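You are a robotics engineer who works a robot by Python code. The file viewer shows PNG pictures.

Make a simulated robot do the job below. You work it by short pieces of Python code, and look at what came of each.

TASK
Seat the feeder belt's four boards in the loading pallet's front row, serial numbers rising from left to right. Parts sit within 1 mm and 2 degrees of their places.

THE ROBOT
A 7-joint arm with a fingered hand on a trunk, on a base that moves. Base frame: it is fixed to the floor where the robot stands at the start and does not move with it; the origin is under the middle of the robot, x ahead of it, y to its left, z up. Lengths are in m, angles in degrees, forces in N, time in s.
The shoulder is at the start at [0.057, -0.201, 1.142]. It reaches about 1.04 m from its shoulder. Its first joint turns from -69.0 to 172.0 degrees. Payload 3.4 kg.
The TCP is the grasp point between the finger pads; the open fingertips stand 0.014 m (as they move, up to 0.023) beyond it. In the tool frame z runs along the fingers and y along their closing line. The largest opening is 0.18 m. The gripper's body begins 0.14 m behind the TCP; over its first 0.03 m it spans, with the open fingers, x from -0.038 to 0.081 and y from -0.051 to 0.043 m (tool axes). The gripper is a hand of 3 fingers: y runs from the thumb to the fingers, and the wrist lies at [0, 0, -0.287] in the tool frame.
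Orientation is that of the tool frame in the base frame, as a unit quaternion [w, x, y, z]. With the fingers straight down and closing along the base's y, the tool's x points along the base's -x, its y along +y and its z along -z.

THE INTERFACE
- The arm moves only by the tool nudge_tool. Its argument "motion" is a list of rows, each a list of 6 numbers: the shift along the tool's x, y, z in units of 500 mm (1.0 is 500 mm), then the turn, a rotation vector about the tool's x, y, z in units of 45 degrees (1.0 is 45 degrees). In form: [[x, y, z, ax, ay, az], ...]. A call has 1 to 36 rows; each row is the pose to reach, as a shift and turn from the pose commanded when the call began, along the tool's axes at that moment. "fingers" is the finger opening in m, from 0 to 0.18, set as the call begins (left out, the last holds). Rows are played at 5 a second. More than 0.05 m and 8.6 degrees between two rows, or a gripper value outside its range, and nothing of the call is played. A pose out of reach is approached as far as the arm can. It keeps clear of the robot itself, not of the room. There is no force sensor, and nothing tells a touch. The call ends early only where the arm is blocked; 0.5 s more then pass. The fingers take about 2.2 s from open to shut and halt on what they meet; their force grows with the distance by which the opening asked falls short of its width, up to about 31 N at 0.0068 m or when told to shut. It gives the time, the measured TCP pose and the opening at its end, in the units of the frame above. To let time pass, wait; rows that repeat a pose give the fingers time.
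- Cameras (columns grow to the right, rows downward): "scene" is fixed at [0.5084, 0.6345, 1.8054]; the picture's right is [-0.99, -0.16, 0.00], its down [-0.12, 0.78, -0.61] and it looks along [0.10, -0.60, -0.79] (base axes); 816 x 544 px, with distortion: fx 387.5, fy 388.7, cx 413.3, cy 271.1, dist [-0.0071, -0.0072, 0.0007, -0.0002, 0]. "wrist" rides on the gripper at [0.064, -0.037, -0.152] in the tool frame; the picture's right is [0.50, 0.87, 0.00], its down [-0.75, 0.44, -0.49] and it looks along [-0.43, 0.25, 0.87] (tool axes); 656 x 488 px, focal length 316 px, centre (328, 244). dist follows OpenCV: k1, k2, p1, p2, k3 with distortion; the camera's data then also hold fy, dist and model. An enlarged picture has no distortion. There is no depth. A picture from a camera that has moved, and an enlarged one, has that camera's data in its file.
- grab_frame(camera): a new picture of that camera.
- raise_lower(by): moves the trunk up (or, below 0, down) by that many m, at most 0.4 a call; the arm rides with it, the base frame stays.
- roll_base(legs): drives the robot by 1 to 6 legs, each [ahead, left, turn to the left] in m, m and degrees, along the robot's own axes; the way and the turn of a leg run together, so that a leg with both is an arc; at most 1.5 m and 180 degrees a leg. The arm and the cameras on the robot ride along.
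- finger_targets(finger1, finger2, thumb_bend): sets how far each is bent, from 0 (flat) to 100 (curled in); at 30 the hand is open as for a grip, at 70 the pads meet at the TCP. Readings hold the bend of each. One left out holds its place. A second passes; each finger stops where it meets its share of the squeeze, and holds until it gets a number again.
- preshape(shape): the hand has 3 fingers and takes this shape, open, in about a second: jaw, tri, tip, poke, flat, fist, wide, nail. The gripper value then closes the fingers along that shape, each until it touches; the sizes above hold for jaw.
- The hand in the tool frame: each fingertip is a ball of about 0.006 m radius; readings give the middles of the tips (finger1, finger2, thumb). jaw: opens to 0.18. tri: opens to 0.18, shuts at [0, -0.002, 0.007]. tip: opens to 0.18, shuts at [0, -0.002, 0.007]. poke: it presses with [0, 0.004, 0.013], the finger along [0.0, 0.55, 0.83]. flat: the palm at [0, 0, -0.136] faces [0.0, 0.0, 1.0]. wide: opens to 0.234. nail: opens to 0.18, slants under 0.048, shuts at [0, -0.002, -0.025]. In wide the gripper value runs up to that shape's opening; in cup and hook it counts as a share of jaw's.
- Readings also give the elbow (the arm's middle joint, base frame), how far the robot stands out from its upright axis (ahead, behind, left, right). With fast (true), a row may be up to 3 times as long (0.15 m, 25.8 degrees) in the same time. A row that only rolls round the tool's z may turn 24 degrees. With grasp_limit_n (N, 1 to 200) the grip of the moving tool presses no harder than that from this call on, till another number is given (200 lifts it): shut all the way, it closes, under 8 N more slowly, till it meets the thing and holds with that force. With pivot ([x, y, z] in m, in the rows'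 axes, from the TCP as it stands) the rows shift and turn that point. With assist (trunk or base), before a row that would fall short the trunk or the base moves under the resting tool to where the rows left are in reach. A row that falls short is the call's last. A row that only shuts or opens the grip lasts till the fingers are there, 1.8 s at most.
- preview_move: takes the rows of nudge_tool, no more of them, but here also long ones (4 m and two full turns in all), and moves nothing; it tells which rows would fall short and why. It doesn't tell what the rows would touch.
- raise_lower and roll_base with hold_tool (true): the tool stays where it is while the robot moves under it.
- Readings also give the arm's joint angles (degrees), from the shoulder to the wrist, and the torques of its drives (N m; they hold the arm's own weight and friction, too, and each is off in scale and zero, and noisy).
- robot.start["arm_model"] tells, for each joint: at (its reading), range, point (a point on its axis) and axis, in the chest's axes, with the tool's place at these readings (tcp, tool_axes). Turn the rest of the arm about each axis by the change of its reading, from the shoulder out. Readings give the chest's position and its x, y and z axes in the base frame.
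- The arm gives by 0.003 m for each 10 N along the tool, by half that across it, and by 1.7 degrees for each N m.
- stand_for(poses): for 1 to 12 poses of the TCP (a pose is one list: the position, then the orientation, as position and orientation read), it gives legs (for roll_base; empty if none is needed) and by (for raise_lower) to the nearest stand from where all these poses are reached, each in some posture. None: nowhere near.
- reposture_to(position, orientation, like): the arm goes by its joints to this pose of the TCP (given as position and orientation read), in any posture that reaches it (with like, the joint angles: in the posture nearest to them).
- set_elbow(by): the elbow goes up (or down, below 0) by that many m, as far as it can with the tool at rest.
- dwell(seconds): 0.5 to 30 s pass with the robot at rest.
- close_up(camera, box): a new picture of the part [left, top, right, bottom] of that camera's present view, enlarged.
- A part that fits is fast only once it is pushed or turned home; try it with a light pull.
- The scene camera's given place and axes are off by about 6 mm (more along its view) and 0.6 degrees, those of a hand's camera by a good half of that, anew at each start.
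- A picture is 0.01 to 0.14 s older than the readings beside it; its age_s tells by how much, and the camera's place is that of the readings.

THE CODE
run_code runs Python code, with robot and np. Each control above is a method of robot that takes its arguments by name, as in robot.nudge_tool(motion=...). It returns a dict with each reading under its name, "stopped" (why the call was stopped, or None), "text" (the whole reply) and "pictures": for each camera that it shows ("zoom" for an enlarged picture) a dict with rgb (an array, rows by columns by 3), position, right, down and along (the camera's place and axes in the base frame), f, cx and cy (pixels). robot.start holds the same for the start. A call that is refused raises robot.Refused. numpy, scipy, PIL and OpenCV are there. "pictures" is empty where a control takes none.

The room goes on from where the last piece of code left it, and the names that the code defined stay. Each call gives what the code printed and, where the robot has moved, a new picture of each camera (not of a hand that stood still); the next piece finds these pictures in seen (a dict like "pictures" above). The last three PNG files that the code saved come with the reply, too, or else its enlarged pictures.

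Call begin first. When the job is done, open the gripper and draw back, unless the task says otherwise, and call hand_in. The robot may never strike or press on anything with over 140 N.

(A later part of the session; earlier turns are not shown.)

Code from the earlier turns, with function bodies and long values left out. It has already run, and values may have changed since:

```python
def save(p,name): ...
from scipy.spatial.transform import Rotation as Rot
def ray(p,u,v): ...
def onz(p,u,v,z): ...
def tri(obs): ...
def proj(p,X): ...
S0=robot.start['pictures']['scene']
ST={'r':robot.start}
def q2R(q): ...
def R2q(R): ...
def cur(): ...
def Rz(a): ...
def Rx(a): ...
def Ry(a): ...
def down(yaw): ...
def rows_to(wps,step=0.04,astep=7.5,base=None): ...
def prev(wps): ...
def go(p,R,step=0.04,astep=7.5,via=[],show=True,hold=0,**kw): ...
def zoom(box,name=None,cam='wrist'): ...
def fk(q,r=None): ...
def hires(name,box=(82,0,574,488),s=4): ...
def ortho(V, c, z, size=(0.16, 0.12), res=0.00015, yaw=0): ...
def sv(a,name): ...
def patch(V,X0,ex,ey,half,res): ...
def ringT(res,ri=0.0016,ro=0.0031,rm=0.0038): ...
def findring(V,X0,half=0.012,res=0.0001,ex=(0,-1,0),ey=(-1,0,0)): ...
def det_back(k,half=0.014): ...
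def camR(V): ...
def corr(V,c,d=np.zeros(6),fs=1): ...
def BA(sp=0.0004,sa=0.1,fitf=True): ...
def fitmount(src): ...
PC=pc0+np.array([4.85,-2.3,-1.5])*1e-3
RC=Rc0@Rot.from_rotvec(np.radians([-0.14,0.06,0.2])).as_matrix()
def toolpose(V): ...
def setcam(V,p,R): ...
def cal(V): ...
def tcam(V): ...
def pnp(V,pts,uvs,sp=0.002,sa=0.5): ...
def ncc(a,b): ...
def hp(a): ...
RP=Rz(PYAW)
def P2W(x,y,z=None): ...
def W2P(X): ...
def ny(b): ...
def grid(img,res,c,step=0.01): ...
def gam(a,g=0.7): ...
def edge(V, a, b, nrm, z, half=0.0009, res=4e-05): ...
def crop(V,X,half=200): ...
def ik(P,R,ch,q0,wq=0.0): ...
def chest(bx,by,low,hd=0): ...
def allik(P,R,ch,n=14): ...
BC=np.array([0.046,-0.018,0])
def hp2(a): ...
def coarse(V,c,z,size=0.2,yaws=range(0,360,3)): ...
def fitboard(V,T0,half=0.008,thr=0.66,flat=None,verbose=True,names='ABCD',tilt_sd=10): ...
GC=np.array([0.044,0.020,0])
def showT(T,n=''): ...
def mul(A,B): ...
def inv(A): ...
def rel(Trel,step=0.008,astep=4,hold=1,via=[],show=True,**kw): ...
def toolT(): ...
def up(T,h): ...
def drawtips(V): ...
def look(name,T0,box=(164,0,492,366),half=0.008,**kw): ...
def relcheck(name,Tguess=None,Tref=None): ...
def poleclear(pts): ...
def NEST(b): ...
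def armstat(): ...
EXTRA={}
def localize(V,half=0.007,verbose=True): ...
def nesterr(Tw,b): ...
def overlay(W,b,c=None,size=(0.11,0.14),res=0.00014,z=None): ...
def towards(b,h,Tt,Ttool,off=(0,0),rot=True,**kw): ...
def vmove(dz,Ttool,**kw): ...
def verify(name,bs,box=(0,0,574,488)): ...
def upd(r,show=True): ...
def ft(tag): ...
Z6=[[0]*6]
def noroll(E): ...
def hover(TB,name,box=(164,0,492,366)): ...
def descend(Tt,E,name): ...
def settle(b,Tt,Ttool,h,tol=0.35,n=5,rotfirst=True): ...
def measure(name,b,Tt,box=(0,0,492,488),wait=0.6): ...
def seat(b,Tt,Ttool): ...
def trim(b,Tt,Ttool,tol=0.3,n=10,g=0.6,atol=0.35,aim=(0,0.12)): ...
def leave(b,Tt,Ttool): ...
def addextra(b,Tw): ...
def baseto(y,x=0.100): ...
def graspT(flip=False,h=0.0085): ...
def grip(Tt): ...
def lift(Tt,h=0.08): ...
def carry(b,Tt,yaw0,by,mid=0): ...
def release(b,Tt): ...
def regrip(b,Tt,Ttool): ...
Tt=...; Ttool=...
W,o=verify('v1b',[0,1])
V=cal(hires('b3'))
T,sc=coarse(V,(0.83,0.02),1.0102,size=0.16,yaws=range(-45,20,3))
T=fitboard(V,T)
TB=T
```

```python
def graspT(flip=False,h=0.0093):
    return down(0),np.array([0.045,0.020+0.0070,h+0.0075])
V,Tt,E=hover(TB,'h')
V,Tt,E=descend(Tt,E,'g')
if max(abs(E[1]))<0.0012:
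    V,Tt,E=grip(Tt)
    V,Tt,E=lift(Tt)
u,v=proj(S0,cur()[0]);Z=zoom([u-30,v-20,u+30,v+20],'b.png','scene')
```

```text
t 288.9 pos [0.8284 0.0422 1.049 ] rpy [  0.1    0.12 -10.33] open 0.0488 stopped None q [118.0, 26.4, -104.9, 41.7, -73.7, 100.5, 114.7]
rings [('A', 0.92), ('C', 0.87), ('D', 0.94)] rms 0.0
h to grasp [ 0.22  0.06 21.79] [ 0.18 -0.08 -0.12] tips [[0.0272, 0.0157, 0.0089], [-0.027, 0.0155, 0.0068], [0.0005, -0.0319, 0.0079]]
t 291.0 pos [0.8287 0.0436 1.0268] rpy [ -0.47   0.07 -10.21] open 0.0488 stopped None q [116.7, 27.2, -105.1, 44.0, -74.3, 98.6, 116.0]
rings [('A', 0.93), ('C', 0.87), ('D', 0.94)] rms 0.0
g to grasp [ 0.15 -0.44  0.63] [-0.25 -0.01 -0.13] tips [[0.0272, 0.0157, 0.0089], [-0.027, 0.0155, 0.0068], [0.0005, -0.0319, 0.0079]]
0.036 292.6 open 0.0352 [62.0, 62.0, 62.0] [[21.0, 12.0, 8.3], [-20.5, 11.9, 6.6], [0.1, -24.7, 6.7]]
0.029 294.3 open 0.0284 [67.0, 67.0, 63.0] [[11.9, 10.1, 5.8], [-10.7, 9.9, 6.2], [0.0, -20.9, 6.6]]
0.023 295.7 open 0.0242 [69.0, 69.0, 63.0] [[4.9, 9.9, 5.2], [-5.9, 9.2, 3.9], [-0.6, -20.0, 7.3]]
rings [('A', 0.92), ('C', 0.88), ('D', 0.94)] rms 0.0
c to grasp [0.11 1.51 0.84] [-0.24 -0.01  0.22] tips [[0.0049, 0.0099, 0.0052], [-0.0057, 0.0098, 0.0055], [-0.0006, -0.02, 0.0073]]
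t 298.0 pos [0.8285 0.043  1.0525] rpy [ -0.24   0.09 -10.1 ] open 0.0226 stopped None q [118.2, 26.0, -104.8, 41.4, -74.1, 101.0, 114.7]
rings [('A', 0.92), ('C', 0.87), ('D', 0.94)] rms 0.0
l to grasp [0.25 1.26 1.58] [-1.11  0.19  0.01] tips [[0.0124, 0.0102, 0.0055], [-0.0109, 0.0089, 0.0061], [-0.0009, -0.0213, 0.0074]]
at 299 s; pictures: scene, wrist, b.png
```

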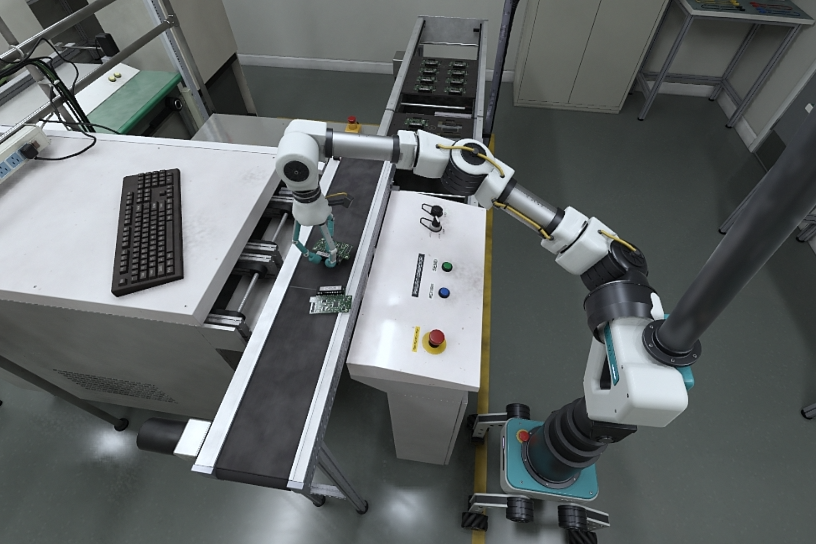

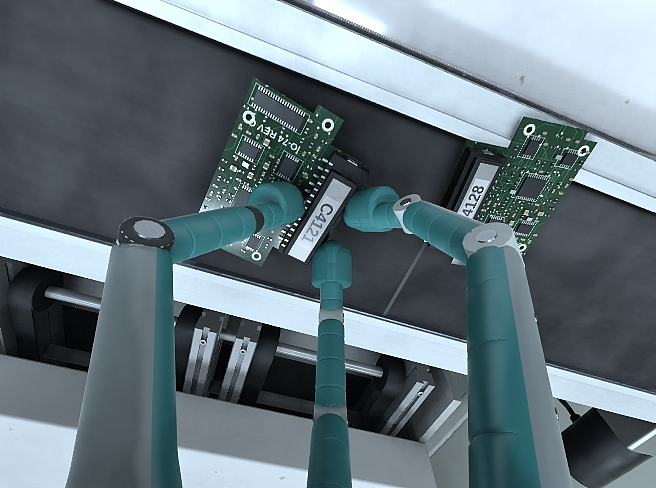

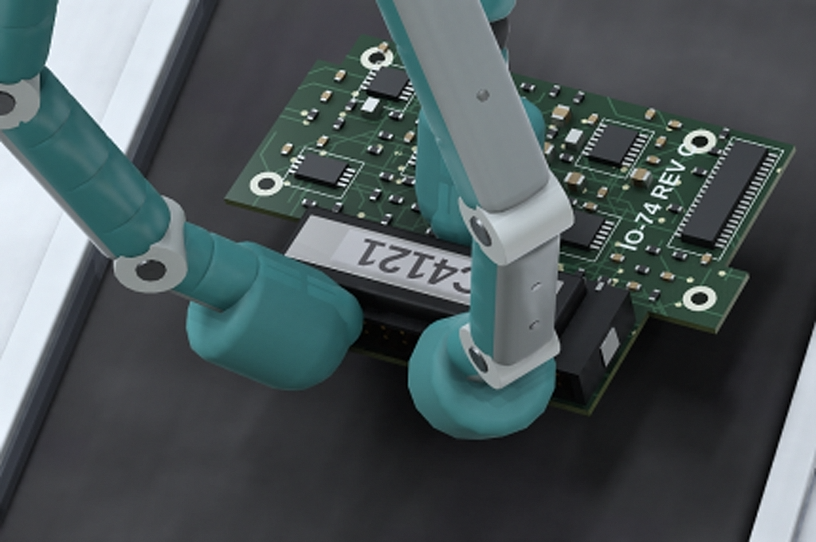

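```python
upd(robot.dwell(seconds=2),False);V,Tt,E=look('l',Tt)
Tw=mul(toolT(),Tt);showT(Tw)
p,R=cur();dz=1.0102-(Tw[0]@GC+Tw[1])[2]+0.0005
go(p+[0,0,dz],R,step=0.004,hold=1)
upd(robot.dwell(seconds=0.6),False);V,Tt,E=look('l',Tt);showT(mul(toolT(),Tt))
for f in [0.033,0.040,0.050]: upd(robot.nudge_tool(motion=Z6*3,fingers=f),False)
def graspT(flip=False,h=0.0085):
    return down(0),np.array([0.045,0.020+0.0070,h+0.0075])
upd(robot.dwell(seconds=0.6),False);V,Tt,E=look('l',Tt)
V,Tt,E=descend(Tt,(E[0],E[1]+[0,0,0.0002]),'g')
sv(drawtips(V)[300:1300,200:1100],'a.png')
```

```text
rings [('A', 0.91), ('C', 0.87), ('D', 0.94)] rms 0.0
l to grasp [0.27 1.38 1.19] [-2.83 -0.06  0.04] tips [[0.0108, 0.0107, 0.0053], [-0.0101, 0.0107, 0.0052], [-0.0007, -0.0204, 0.007]]
 conn [0.8264 0.0383 1.0342] rpy [  2.49  -0.09 -10.25]
t 302.6 pos [0.8296 0.0437 1.0288] rpy [ -0.23  -0.02 -10.1 ] open 0.0225 stopped None q [116.7, 27.2, -104.8, 44.1, -74.5, 98.8, 116.0]
rings [('A', 0.92), ('C', 0.88), ('D', 0.94)] rms 0.0
l to grasp [0.16 1.6  1.69] [-0.34  0.01 -0.08] tips [[0.0114, 0.0094, 0.0065], [-0.012, 0.01, 0.0068], [0.0003, -0.0194, 0.0067]]
 conn [0.8275 0.0384 1.0103] rpy [  0.12  -0.01 -10.14]
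rings [('A', 0.92), ('C', 0.87), ('D', 0.94)] rms 0.0
l to grasp [0.32 1.33 2.59] [-0.24 -0.01 -0.19] tips [[0.0269, 0.0155, 0.0069], [-0.027, 0.0159, 0.0074], [0.0003, -0.0313, 0.0083]]
t 307.9 pos [0.8293 0.0434 1.0266] rpy [ -0.23  -0.02 -10.21] open 0.0491 stopped None q [116.5, 27.2, -104.8, 44.2, -74.6, 98.6, 116.2]
rings [('A', 0.92), ('C', 0.87), ('D', 0.94)] rms 0.0
g to grasp [0.37 0.16 0.1 ] [-0.25 -0.03 -0.19] tips [[0.0269, 0.0155, 0.0069], [-0.027, 0.0159, 0.0074], [0.0003, -0.0313, 0.0083]]
at 309 s; pictures: scene, wrist, a.png
```

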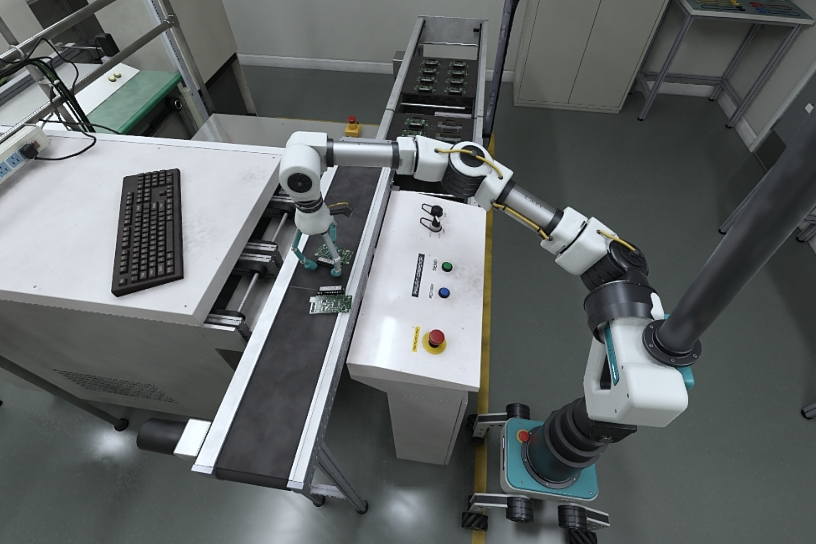

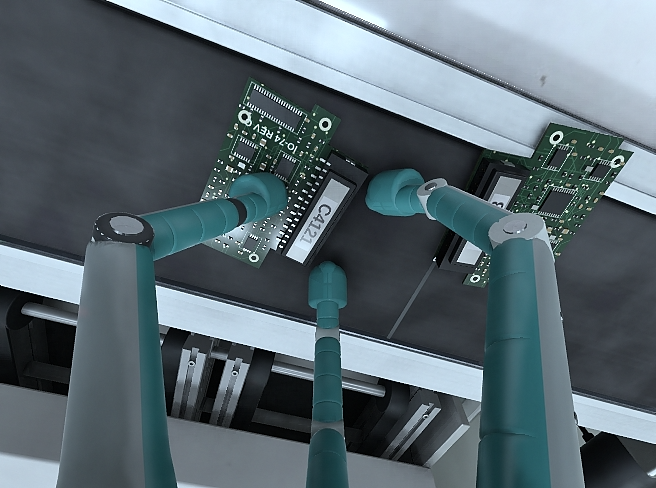

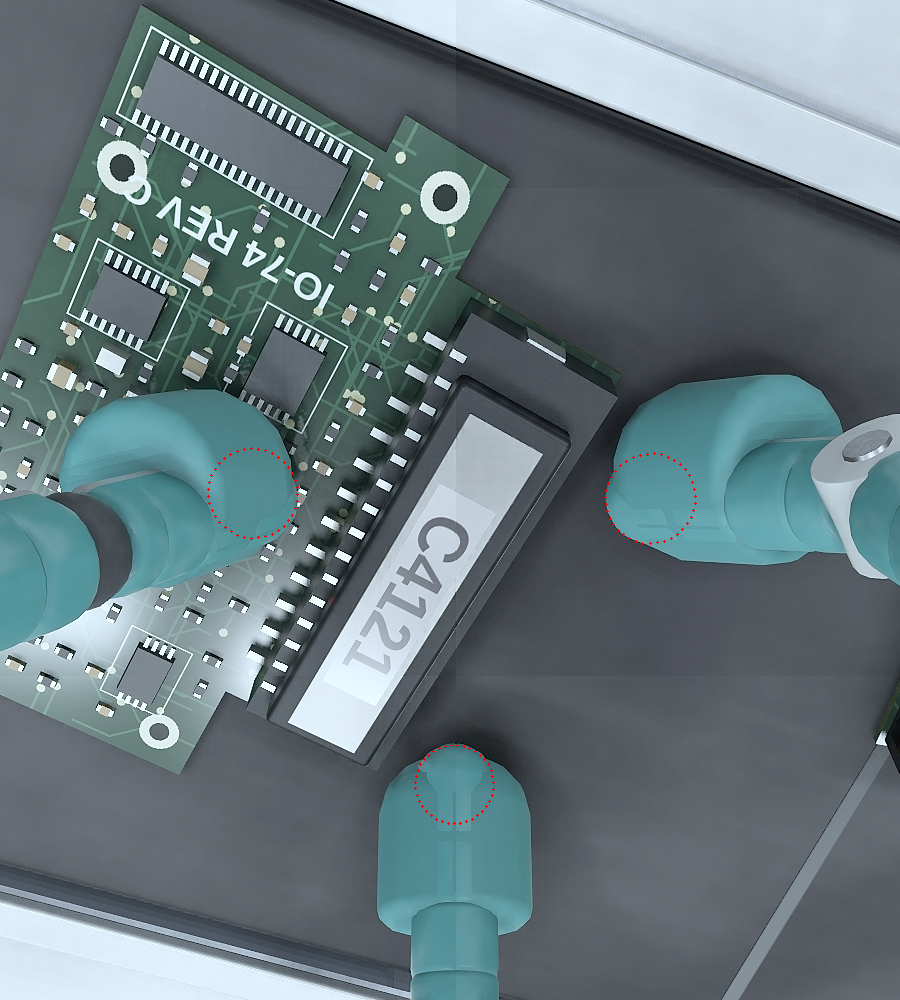

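```python
def grip(Tt):
    for f in [0.036,0.028,0.020]:
        upd(robot.nudge_tool(motion=Z6*3,fingers=f),False);ft(f)
    upd(robot.dwell(seconds=0.6),False)
    return look('c',Tt,verbose=False)
V,Tt,E=grip(Tt)
V,Tt,E=lift(Tt)
for i in range(2):
    upd(robot.dwell(seconds=2),False);V,Tt,E=look('l',Tt,verbose=False);ft('')
u,v=proj(S0,cur()[0]);Z=zoom([u-30,v-20,u+30,v+20],'b.png','scene')
```

```text
0.036 310.4 open 0.0351 [62.0, 62.0, 62.0] [[22.6, 12.0, 7.5], [-22.2, 13.5, 8.3], [-0.6, -25.1, 7.1]]
0.028 312.1 open 0.0292 [65.0, 65.0, 63.0] [[13.6, 9.5, 6.3], [-15.4, 8.7, 5.7], [-0.2, -20.8, 7.1]]
0.02 312.8 open 0.0277 [67.0, 67.0, 63.0] [[12.1, 8.6, 5.5], [-11.0, 8.8, 4.5], [-0.3, -19.5, 5.7]]
c to grasp [ 0.72  0.56 -0.98] [-0.49  0.    0.4 ] tips [[0.0129, 0.0081, 0.0055], [-0.0108, 0.0082, 0.0053], [-0.0003, -0.0195, 0.0057]]
t 314.9 pos [0.829  0.0432 1.0495] rpy [ -0.34  -0.03 -10.21] open 0.0273 stopped None q [118.0, 26.1, -104.5, 41.6, -74.4, 100.8, 114.9]
rings [('A', 0.92), ('C', 0.87), ('D', 0.94)] rms 0.0
l to grasp [ 0.46 -0.09 -0.92] [-1.07  1.12  0.63] tips [[0.0123, 0.0077, 0.0057], [-0.0114, 0.0066, 0.0063], [0.0007, -0.0215, 0.0065]]
l to grasp [ 0.46 -0.09 -0.92] [-1.07  1.12  0.63] tips [[0.0123, 0.0077, 0.0057], [-0.0114, 0.0066, 0.0063], [0.0007, -0.0215, 0.0065]]
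 317.5 open 0.0273 [67.0, 67.0, 63.0] [[12.3, 7.7, 5.7], [-11.4, 6.6, 6.3], [0.7, -21.5, 6.5]]
l to grasp [ 0.61 -0.33 -0.85] [-0.68  0.6   0.4 ] tips [[0.0125, 0.007, 0.0059], [-0.0114, 0.0066, 0.0063], [0.0009, -0.0202, 0.0061]]
 319.5 open 0.0278 [67.0, 67.0, 63.0] [[12.5, 7.0, 5.9], [-11.4, 6.6, 6.3], [0.9, -20.2, 6.1]]
at 320 s; pictures: scene, wrist, b.png
```

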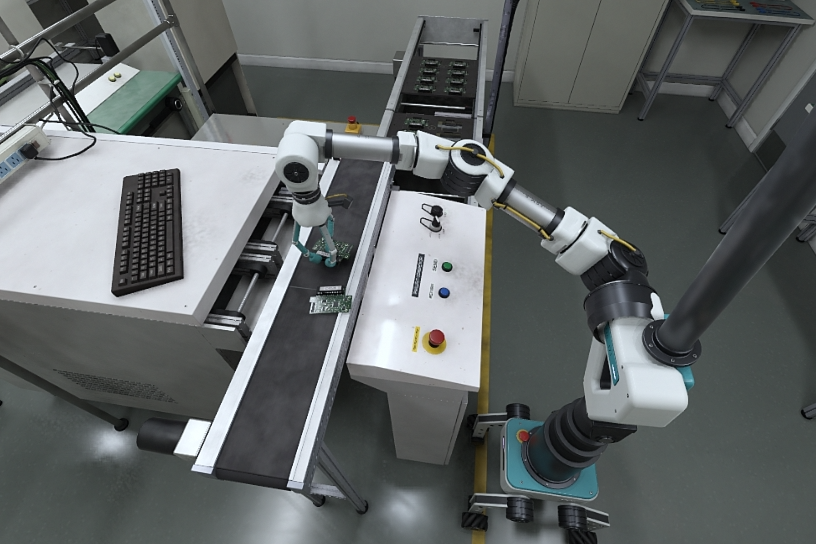

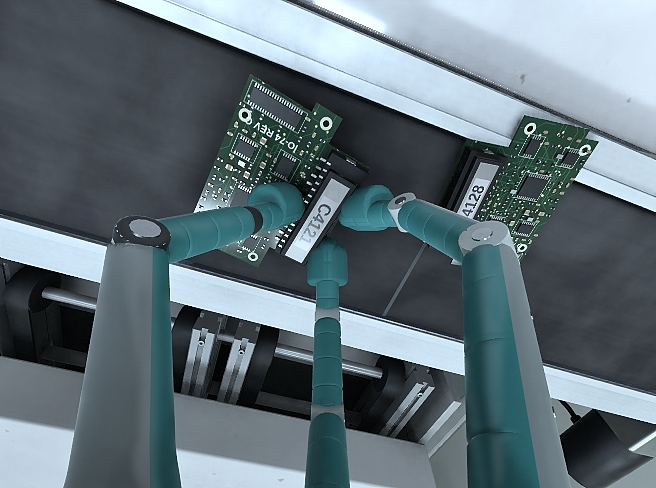

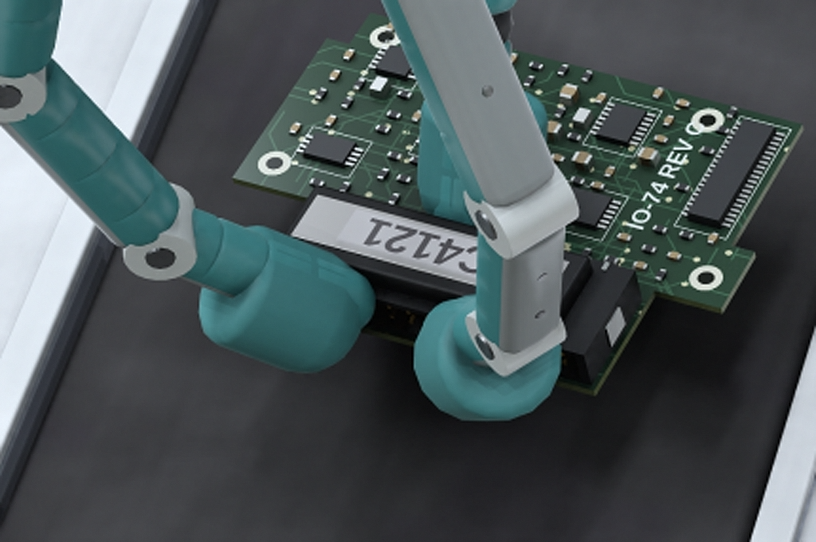

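```python
def carry(b,Tt,yaw0,by):
    p,R=cur();y0=ST['r']['robot x, y, heading'][1]
    go([0.76,y0-0.27,1.10],down(yaw0*0.5),via=[(p+[-0.005,0,0.04],R)],step=0.02,astep=6)
    go([0.62,y0-0.36,1.09],down(0),step=0.02,astep=6);armstat()
    baseto(by);upd(robot.dwell(seconds=1.5),False)
    Tg=mul(up(NEST(b),0.05),inv(Tt))
    via=[([0.595,(cur()[0][1]+Tg[1][1])/2,0.99],down(0))]
    prev(via+[(Tg[1],Tg[0])])
    go(Tg[1],Tg[0],step=0.02,hold=1,via=via);armstat()
    return measure('m',b,Tt,wait=0.8)
W,Tt,Ttool=carry(2,Tt,-10,-0.22)
sv(overlay(W,2),'a.png')
```

```text
t 321.5 pos [ 0.7591 -0.0011  1.0978] rpy [ 0.23  0.01 -4.7 ] open 0.0278 stopped None q [127.0, 38.2, -105.9, 58.9, -71.8, 104.3, 114.8]
t 323.8 pos [ 0.6198 -0.0891  1.0913] rpy [ 0.46 -0.11 -0.23] open 0.0278 stopped None q [133.3, 62.4, -103.2, 87.1, -74.3, 109.4, 115.9]
   base [0.1021, 0.2704, 0.2] elbow [0.3305, -0.2602, 1.2571] pole clearance 0.77
t 327.3 pos [ 0.6165 -0.5901  1.0892] rpy [ 0.11  0.   -0.57] open 0.0278 stopped None q [134.6, 62.2, -105.2, 87.1, -73.9, 108.9, 115.7]
   base [0.1011, -0.2246, 0.2] elbow [0.3237, -0.7523, 1.2566] pole clearance 0.276
every row is in reach
fingertips at the last pose, as now bent (base frame): [[0.57, -0.782, 0.909], [0.594, -0.782, 0.909], [0.582, -0.81, 0.91]]
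t 333.1 pos [ 0.5856 -0.7886  0.9152] rpy [-0.92 -0.68  0.58] open 0.0276 stopped None q [122.3, 84.0, -107.4, 83.5, -89.6, 97.0, 88.4]
   base [0.1011, -0.2242, 0.2] elbow [0.2262, -0.8049, 1.1611] pole clearance 0.194
m board - seat mm [ 2.06 -0.73 51.46] rpy [ 0.03  0.05 -0.14] | in hand [ 0.48 -0.4  -0.93] [-0.88  0.69  0.36] open 0.0276
at 334 s; pictures: scene, wrist, a.png
```

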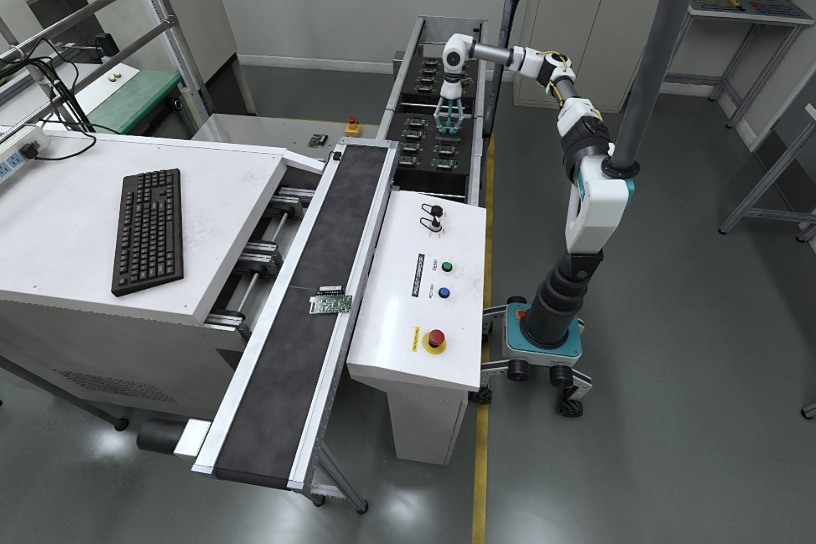

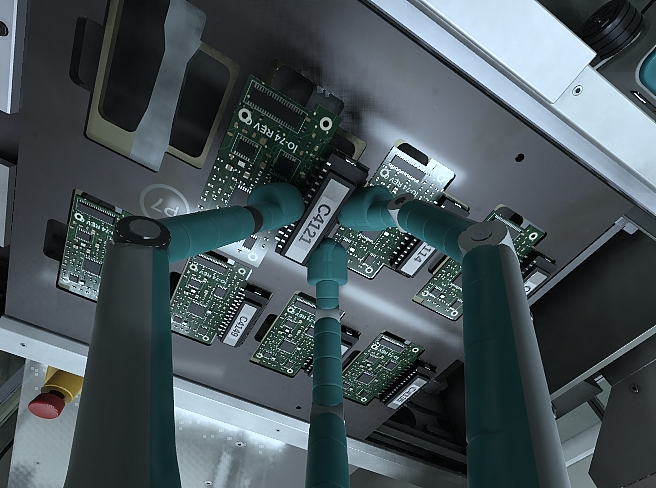

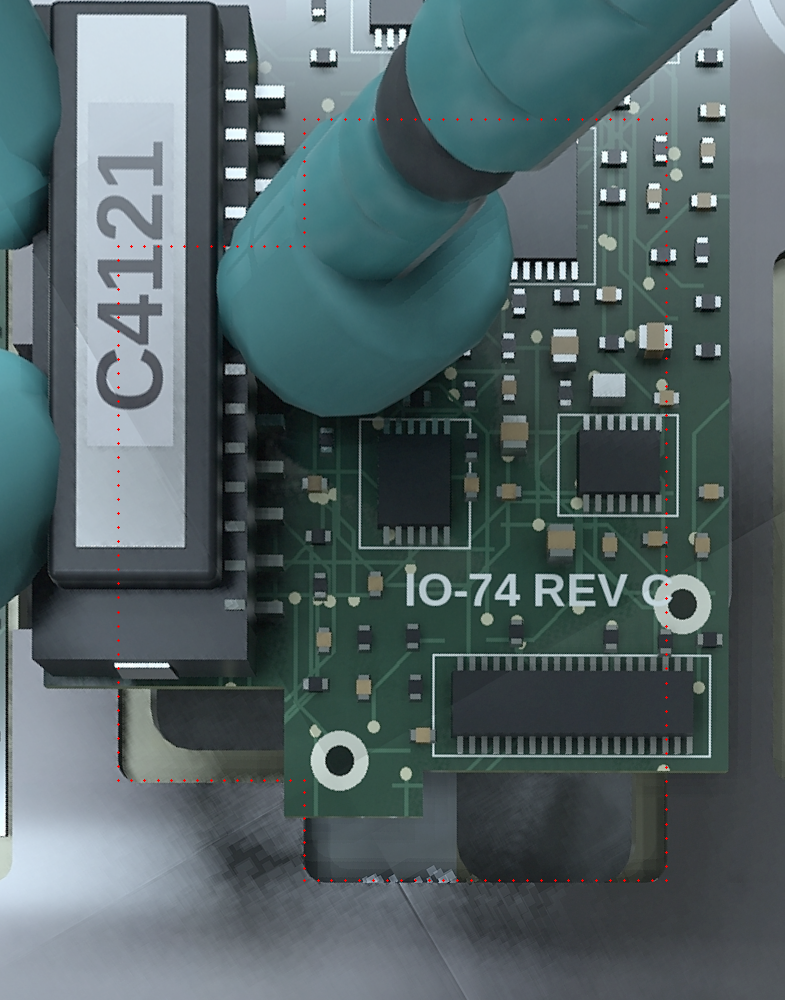

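```python
def lower(b,Tt,Ttool):
    towards(b,0.014,Tt,Ttool);W,Tt,Ttool=measure('m',b,Tt,wait=0.8)
    Tt,Ttool=settle(b,Tt,Ttool,0.0055,tol=0.6)
    e,a=nesterr(mul(Ttool,Tt),b)
    if max(abs(e[:2]))<0.7 and abs(a[2])<0.5:
        Tt,Ttool=settle(b,Tt,Ttool,0.0008,tol=0.5,n=4)
    return Tt,Ttool
Tt,Ttool=lower(2,Tt,Ttool)
sv(overlay(ST['W'],2),'a.png')
```

```text
t 335.4 pos [ 0.5808 -0.7869  0.8802] rpy [-0.81 -0.45  1.15] open 0.0276 stopped None q [118.6, 85.1, -108.4, 84.8, -89.7, 92.3, 88.3]
m board - seat mm [-0.66  0.72 14.52] rpy [0.15 0.13 0.36] | in hand [ 0.48 -0.42 -0.98] [-0.94  0.7   0.36] open 0.0276
m board - seat mm [-0.65 -0.25  4.98] rpy [0.2  0.15 0.36] | in hand [ 0.47 -0.43 -1.03] [-1.    0.72  0.36] open 0.0276
m board - seat mm [-0.62 -0.24  5.01] rpy [0.13 0.12 0.36] | in hand [ 0.48 -0.41 -0.97] [-0.93  0.69  0.36] open 0.0276
m board - seat mm [0.05 0.27 6.09] rpy [0.1  0.11 0.36] | in hand [ 0.48 -0.4  -0.95] [-0.89  0.68  0.36] open 0.0276
m board - seat mm [-0.11 -0.26  0.73] rpy [0.1  0.12 0.36] | in hand [ 0.48 -0.4  -0.95] [-0.9   0.68  0.36] open 0.0276
at 343 s; pictures: scene, wrist, a.png
```

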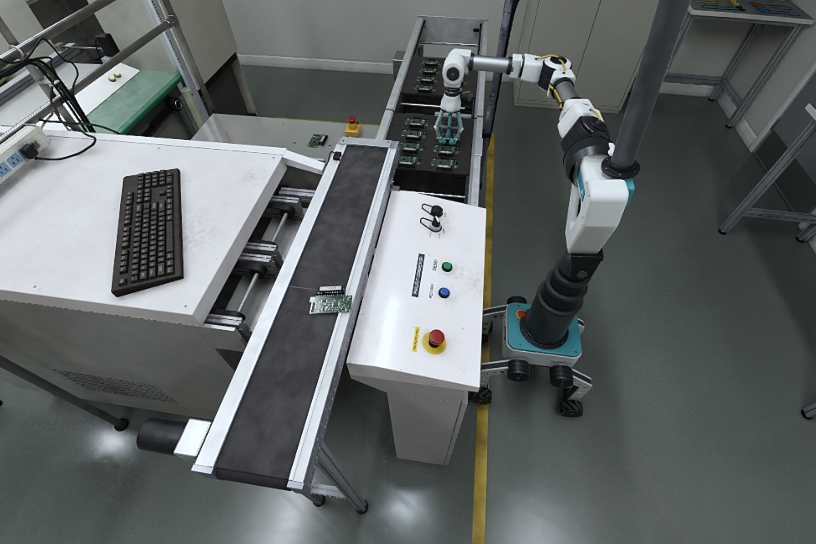

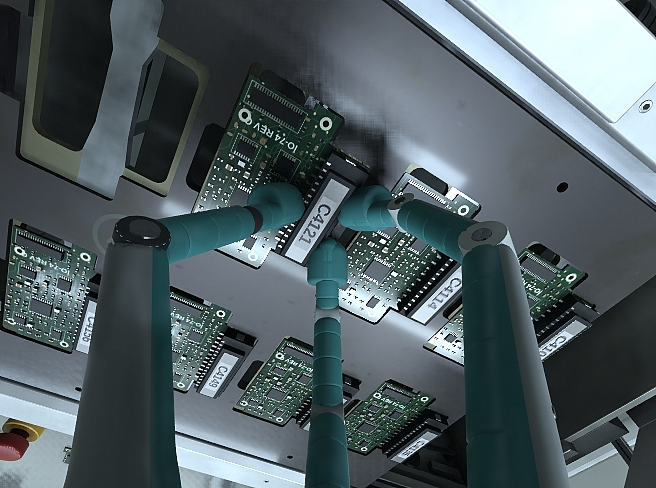

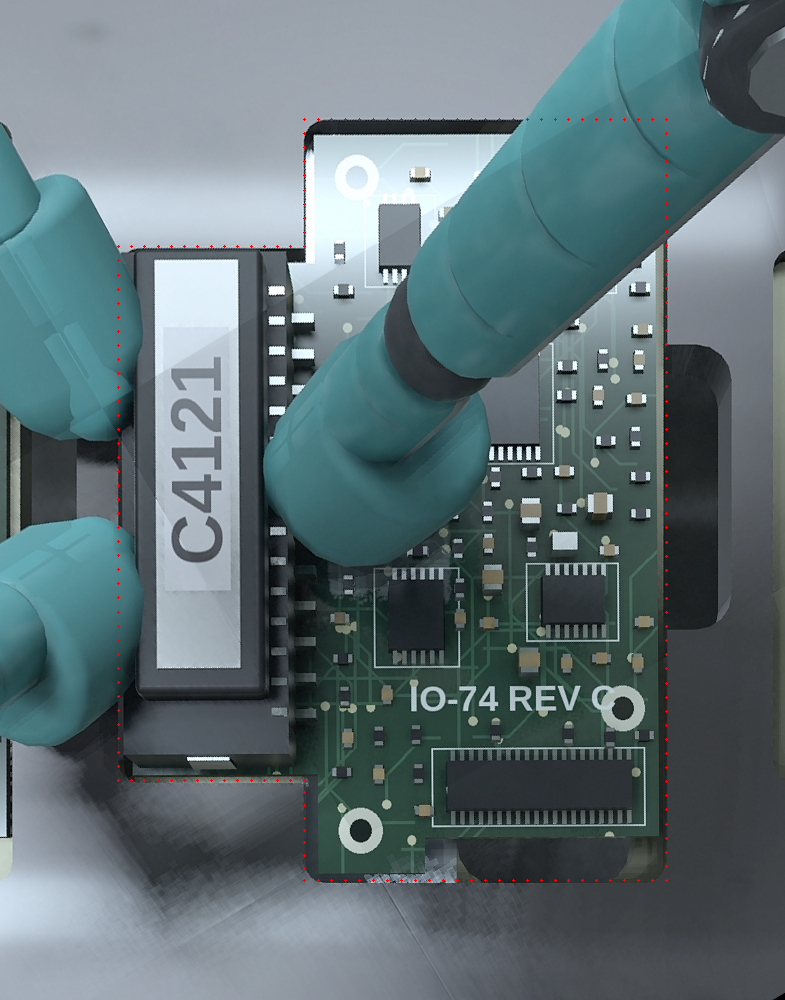

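```python
upd(robot.nudge_tool(motion=Z6*3,fingers=0.033),False);W,Tt,Ttool=measure('m',2,Tt,wait=0.8);ft('ease')
Tt,Ttool=release(2,Tt)
def neighbour(b):
    Tw=fitboard(ST['W'],NEST(b),half=0.006,verbose=False,tilt_sd=0.1)
    if Tw is not None: e,a=nesterr(Tw,b);print('   neighbour',b,e.round(2),a.round(2))
neighbour(1)
sv(overlay(ST['W'],2),'a.png')
```

```text
m board - seat mm [ 0.01 -0.83  0.09] rpy [0.09 0.03 0.82] | in hand [ 0.8  -0.99 -0.22] [-0.89  0.6  -0.1 ] open 0.0336
ease 344.5 open 0.0336 [66.0, 66.0, 61.0] [[14.9, 8.3, 7.1], [-13.7, 9.2, 5.8], [-0.2, -24.0, 5.3]]
m board - seat mm [ 0.01 -0.82  0.06] rpy [-0.08  0.    0.82] | in hand [ 0.77 -0.9   0.12] [-0.73  0.56 -0.1 ] open 0.0365
0.037 346.3 open 0.0365 [62.0, 62.0, 62.0] [[21.0, 12.3, 6.6], [-21.4, 12.3, 6.9], [0.1, -23.9, 7.0]]
m board - seat mm [ 0.02 -0.8   0.04] rpy [-0.08  0.01  0.82] | in hand [ 0.8  -0.92  0.13] [-0.73  0.57 -0.1 ] open 0.0503
0.05 349.1 open 0.0503 [59.0, 59.0, 59.0] [[26.9, 15.7, 7.3], [-27.2, 16.0, 7.0], [0.4, -31.5, 7.0]]
too few rings [('A', array([1489.3771, 1253.7482]), 0.7321815490722656)]
at 349 s; pictures: scene, wrist, a.png
```

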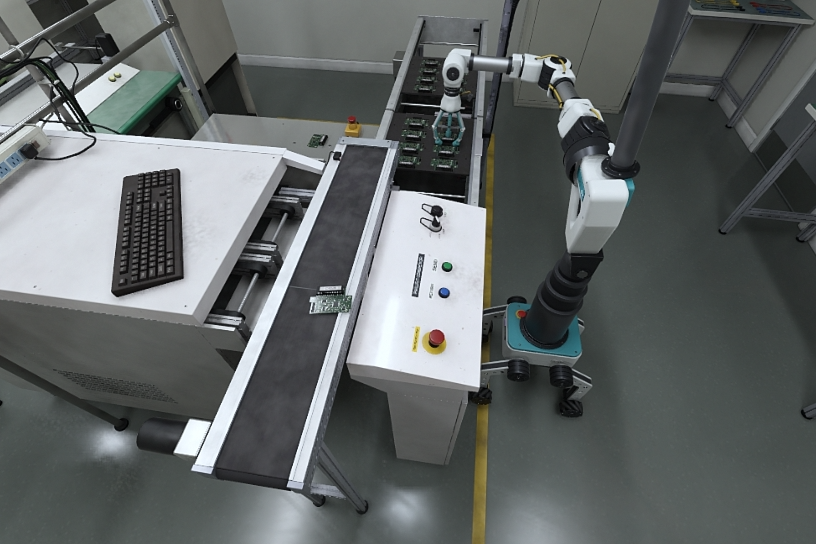

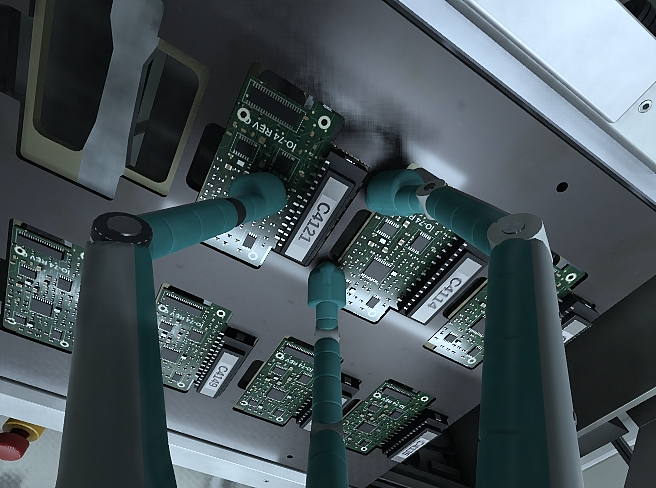

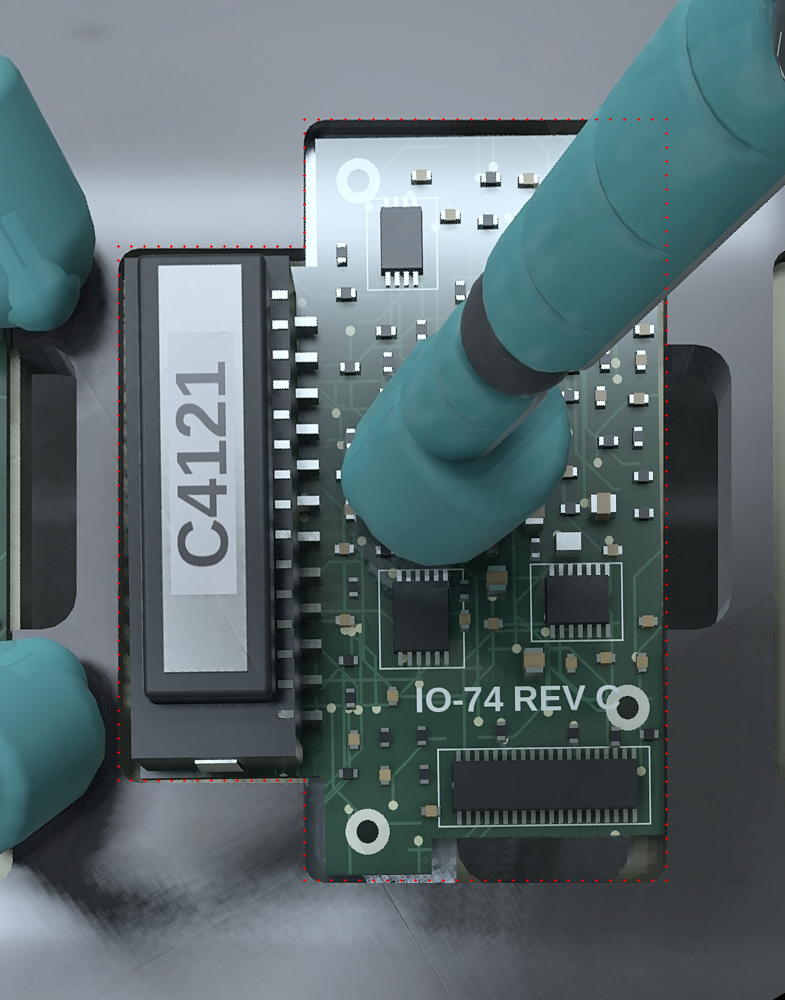

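```python
def regrip(b,Tt,Ttool,dz=0.0013):
    Tw=mul(Ttool,Tt);G=mul(Tw,graspT());Rg=Rz(0.15)@RP@down(0)
    rel(mul(inv(Ttool),(Rg,G[1]+RP@np.array([0,-0.0007,dz]))),step=0.002,show=False)
    W,Tt,Ttool=measure('m',b,Tt,wait=0.8)
    for f in [0.040,0.033]: upd(robot.nudge_tool(motion=Z6*3,fingers=f),False)
    W,Tt,Ttool=measure('m',b,Tt,wait=0.8);ft('light')
    return Tt,Ttool
Tt,Ttool=regrip(2,Tt,Ttool)
Tt,Ttool,ok=trim(2,Tt,Ttool,aim=(0,0.2))
print(ok)
if ok: Tt,Ttool=release(2,Tt)
sv(overlay(ST['W'],2),'a.png')
```

```text
m board - seat mm [ 0.03 -0.82  0.02] rpy [-0.11 -0.01  0.82] | in hand [0.69 0.91 0.98] [ 0.3   0.32 -0.99] open 0.0504
m board - seat mm [-0.63 -1.01  0.05] rpy [-0.06  0.01  0.16] | in hand [0.8  0.75 0.93] [ 0.25  0.34 -0.34] open 0.0326
light 354.2 open 0.0326 [63.0, 63.0, 63.0] [[20.3, 11.6, 6.9], [-19.9, 11.9, 6.3], [0.5, -22.3, 7.3]]
m board - seat mm [-0.61  0.33  0.06] rpy [-0.07  0.    0.3 ] | in hand [1.11 1.04 0.92] [ 0.27  0.33 -0.48] open 0.0324
m board - seat mm [-0.58  0.36  0.04] rpy [-0.08  0.01  0.29] | in hand [1.82 0.78 1.07] [ 0.27  0.34 -0.46] open 0.0324
m board - seat mm [-0.59  0.36  0.05] rpy [0.02 0.04 0.3 ] | in hand [1.71 1.4  0.56] [ 0.18  0.37 -0.47] open 0.0324
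m board - seat mm [-0.59  0.36  0.04] rpy [-0.1   0.01  0.29] | in hand [2.3  0.99 1.17] [ 0.29  0.34 -0.46] open 0.0324
m board - seat mm [-0.58  0.36  0.03] rpy [-0.04  0.03  0.29] | in hand [3.09 1.48 0.75] [ 0.23  0.35 -0.46] open 0.0324
m board - seat mm [-0.6   0.33  0.04] rpy [0.04 0.06 0.26] | in hand [2.76 1.55 0.95] [ 0.16  0.38 -0.44] open 0.0324
m board - seat mm [-0.62  0.27  0.03] rpy [-0.03  0.03  0.15] | in hand [3.21 1.51 1.05] [ 0.22  0.36 -0.33] open 0.0324
m board - seat mm [-0.7  -0.01  0.04] rpy [ 0.01  0.04 -0.08] | in hand [3.77 1.09 0.95] [ 0.18  0.37 -0.1 ] open 0.0324
m board - seat mm [-0.7  -0.    0.04] rpy [-0.06  0.01 -0.08] | in hand [3.58 1.84 0.63] [ 0.26  0.33 -0.1 ] open 0.0324
m board - seat mm [-0.7  -0.01  0.06] rpy [-0.08  0.02 -0.09] | in hand [4.15 1.46 0.88] [ 0.28  0.34 -0.09] open 0.0324
False
at 373 s; pictures: scene, wrist, a.png
```

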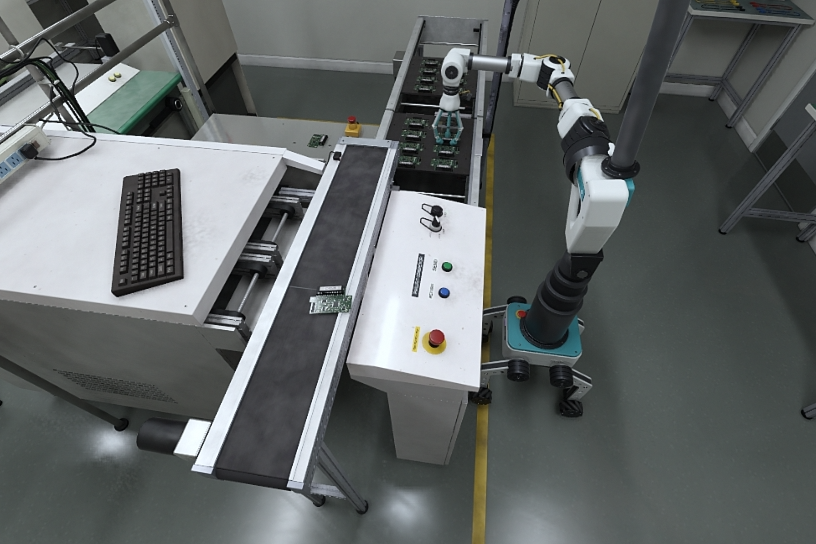

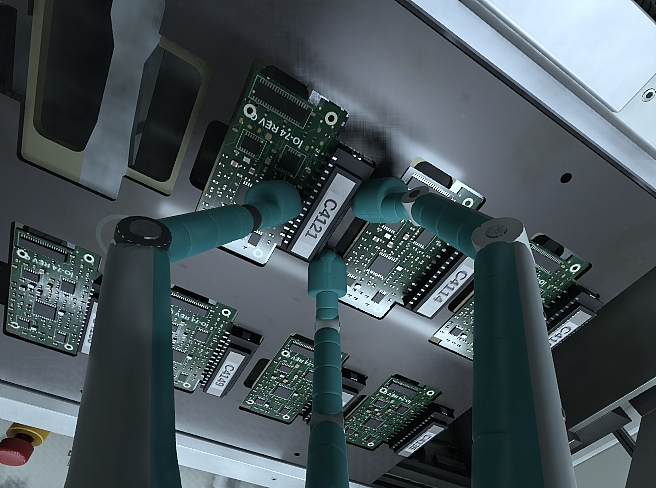

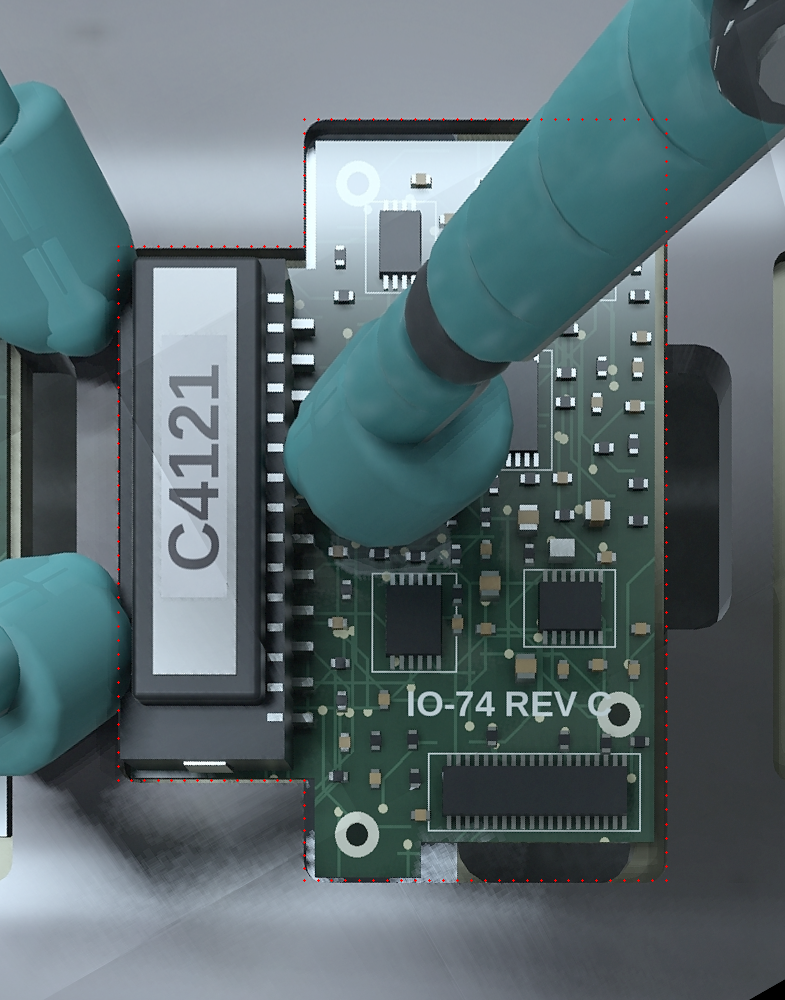

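```python
E=mul(Tt,graspT())
rel((np.eye(3),np.array([E[1][0],0,0])),step=0.002,show=False)
upd(robot.nudge_tool(motion=Z6*3,fingers=0.029),False)
W,Tt,Ttool=measure('m',2,Tt,wait=0.8);ft('light')
Tt,Ttool,ok=trim(2,Tt,Ttool,aim=(0,0.2),n=6)
print(ok)
if ok:
    upd(robot.nudge_tool(motion=Z6*3,fingers=0.033),False);W,Tt,Ttool=measure('m',2,Tt,wait=0.8)
    Tt,Ttool=release(2,Tt)
sv(overlay(ST['W'],2),'a.png')
```

```text
too few rings []
Traceback (most recent call last):
  File "code68", line 5, in <module>
    W,Tt,Ttool=measure('m',2,Tt,wait=0.8);ft('light')
               ~~~~~~~^^^^^^^^^^^^^^^^^^^
  File "code44", line 20, in measure
    Tw=mul(Ttool,Tt);e,a=nesterr(Tw,b);E=mul(Tt,graspT());ST['W']=W
  File "code27", line 6, in mul
    def mul(A,B): return A[0]@B[0],A[0]@B[1]+A[1]
                              ~^^^
TypeError: 'NoneType' object is not subscriptable
at 376 s; pictures: scene, wrist, 1829_zoom.png, 1830_zoom.png, 1831_zoom.png
```

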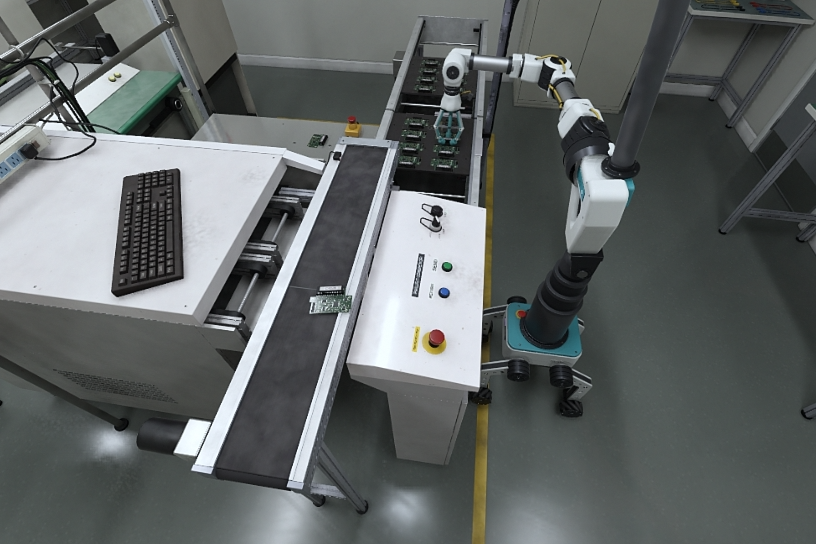

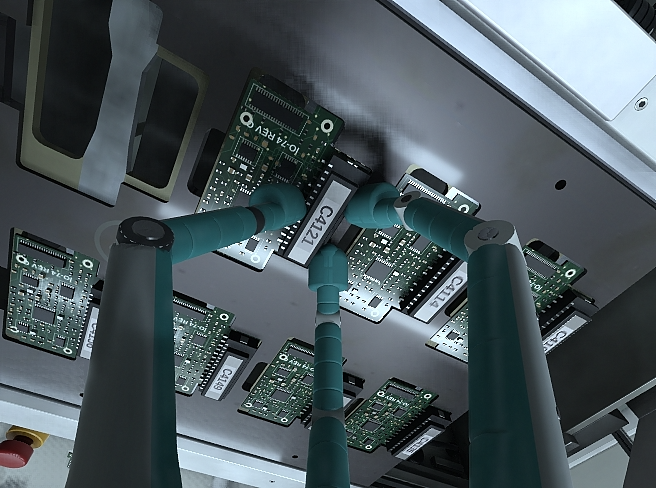

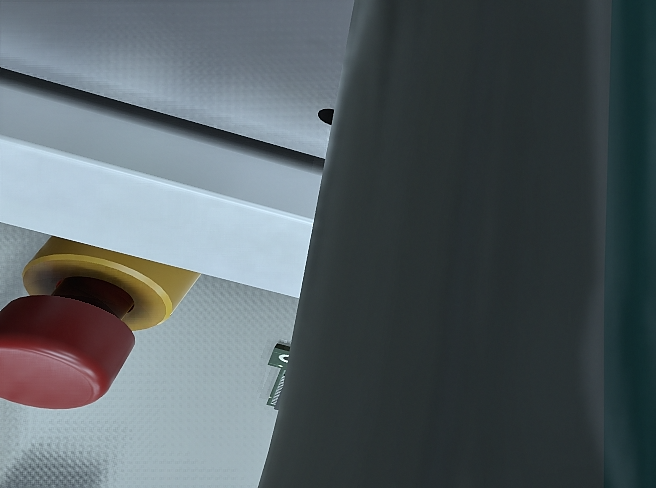

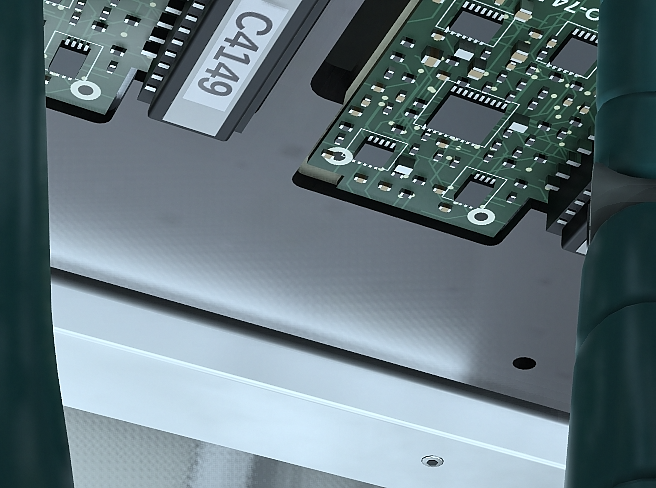

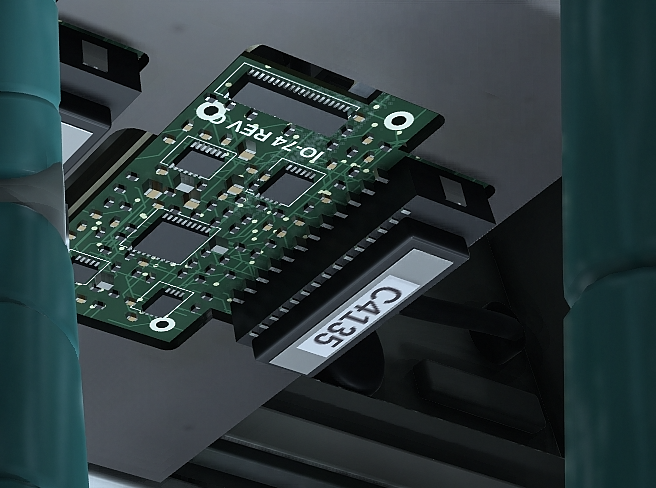

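```python
def measure(name,b,Tt,box=(0,0,492,488),wait=0.6):
    if wait: upd(robot.dwell(seconds=wait),False)
    V=hires(name,box=box);W=localize(V,verbose=False)
    T1=fitboard(tcam(V),Tt,half=0.009,verbose=False)
    Tt=T1 if T1 is not None else fitboard(tcam(V),inv(graspT()),half=0.011,verbose=False)
    Rt=camR(W)@RC.T;Ttool=(Rt,W['position']-Rt@PC)
    Tw=mul(Ttool,Tt);e,a=nesterr(Tw,b);E=mul(Tt,graspT());ST['W']=W
    print(name,'board - seat mm',e.round(2),'rpy',a.round(2),'| in hand',(E[1]*1e3).round(2),Rot.from_matrix(E[0]).as_rotvec(degrees=True).round(2),'open',ST['r']['opening'])
    return W,Tt,Ttool
W,Tt,Ttool=measure('m',2,inv(graspT()),wait=0.8);ft('light')
Tt,Ttool,ok=trim(2,Tt,Ttool,aim=(0,0.2),n=6)
print(ok)
if ok:
    upd(robot.nudge_tool(motion=Z6*3,fingers=0.033),False);W,Tt,Ttool=measure('m',2,Tt,wait=0.8)
    Tt,Ttool=release(2,Tt)
sv(overlay(ST['W'],2),'a.png')
```

```text
m board - seat mm [-0.69 -0.49  0.08] rpy [0.05 0.02 0.13] | in hand [0.13 1.16 0.37] [ 0.14  0.36 -0.31] open 0.0297
light 376.3 open 0.0297 [65.0, 64.0, 63.0] [[15.9, 10.2, 6.8], [-17.0, 10.7, 7.2], [-0.6, -20.6, 7.5]]
m board - seat mm [-0.35  0.43  0.1 ] rpy [-0.01 -0.   -0.49] | in hand [-0.03  1.68  0.79] [0.22 0.32 0.31] open 0.0294
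m board - seat mm [-0.25  0.39  0.07] rpy [0.07 0.01 0.35] | in hand [0.08 1.36 0.87] [ 0.19  0.28 -0.02] open 0.029
m board - seat mm [0.14 0.72 0.1 ] rpy [0.1  0.01 0.38] | in hand [0.1  1.33 0.94] [ 0.16  0.28 -0.05] open 0.029
m board - seat mm [0.06 0.13 0.18] rpy [0.25 0.01 0.44] | in hand [0.1  1.31 0.94] [ 0.01  0.28 -0.11] open 0.029
m board - seat mm [0.08 0.01 0.04] rpy [-0.08  0.   -0.06] | in hand [0.09 1.38 0.95] [ 0.39  0.22 -0.12] open 0.029
True
m board - seat mm [ 0.09 -0.13  0.05] rpy [-0.07  0.02 -0.02] | in hand [0.13 1.23 0.99] [ 0.37  0.23 -0.16] open 0.0325
m board - seat mm [ 0.08 -0.13  0.05] rpy [-0.05  0.01 -0.02] | in hand [0.14 1.22 0.97] [ 0.36  0.22 -0.16] open 0.0367
0.037 388.9 open 0.0367 [62.0, 62.0, 62.0] [[20.7, 13.1, 6.2], [-22.5, 12.7, 6.6], [0.0, -24.4, 7.8]]
m board - seat mm [ 0.09 -0.12  0.03] rpy [-0.03  0.01 -0.02] | in hand [0.13 1.21 0.95] [ 0.33  0.23 -0.16] open 0.0481
0.05 391.7 open 0.0481 [59.0, 59.0, 59.0] [[26.8, 15.4, 7.4], [-27.2, 16.4, 7.9], [-0.4, -31.0, 7.6]]
at 392 s; pictures: scene, wrist, a.png
```

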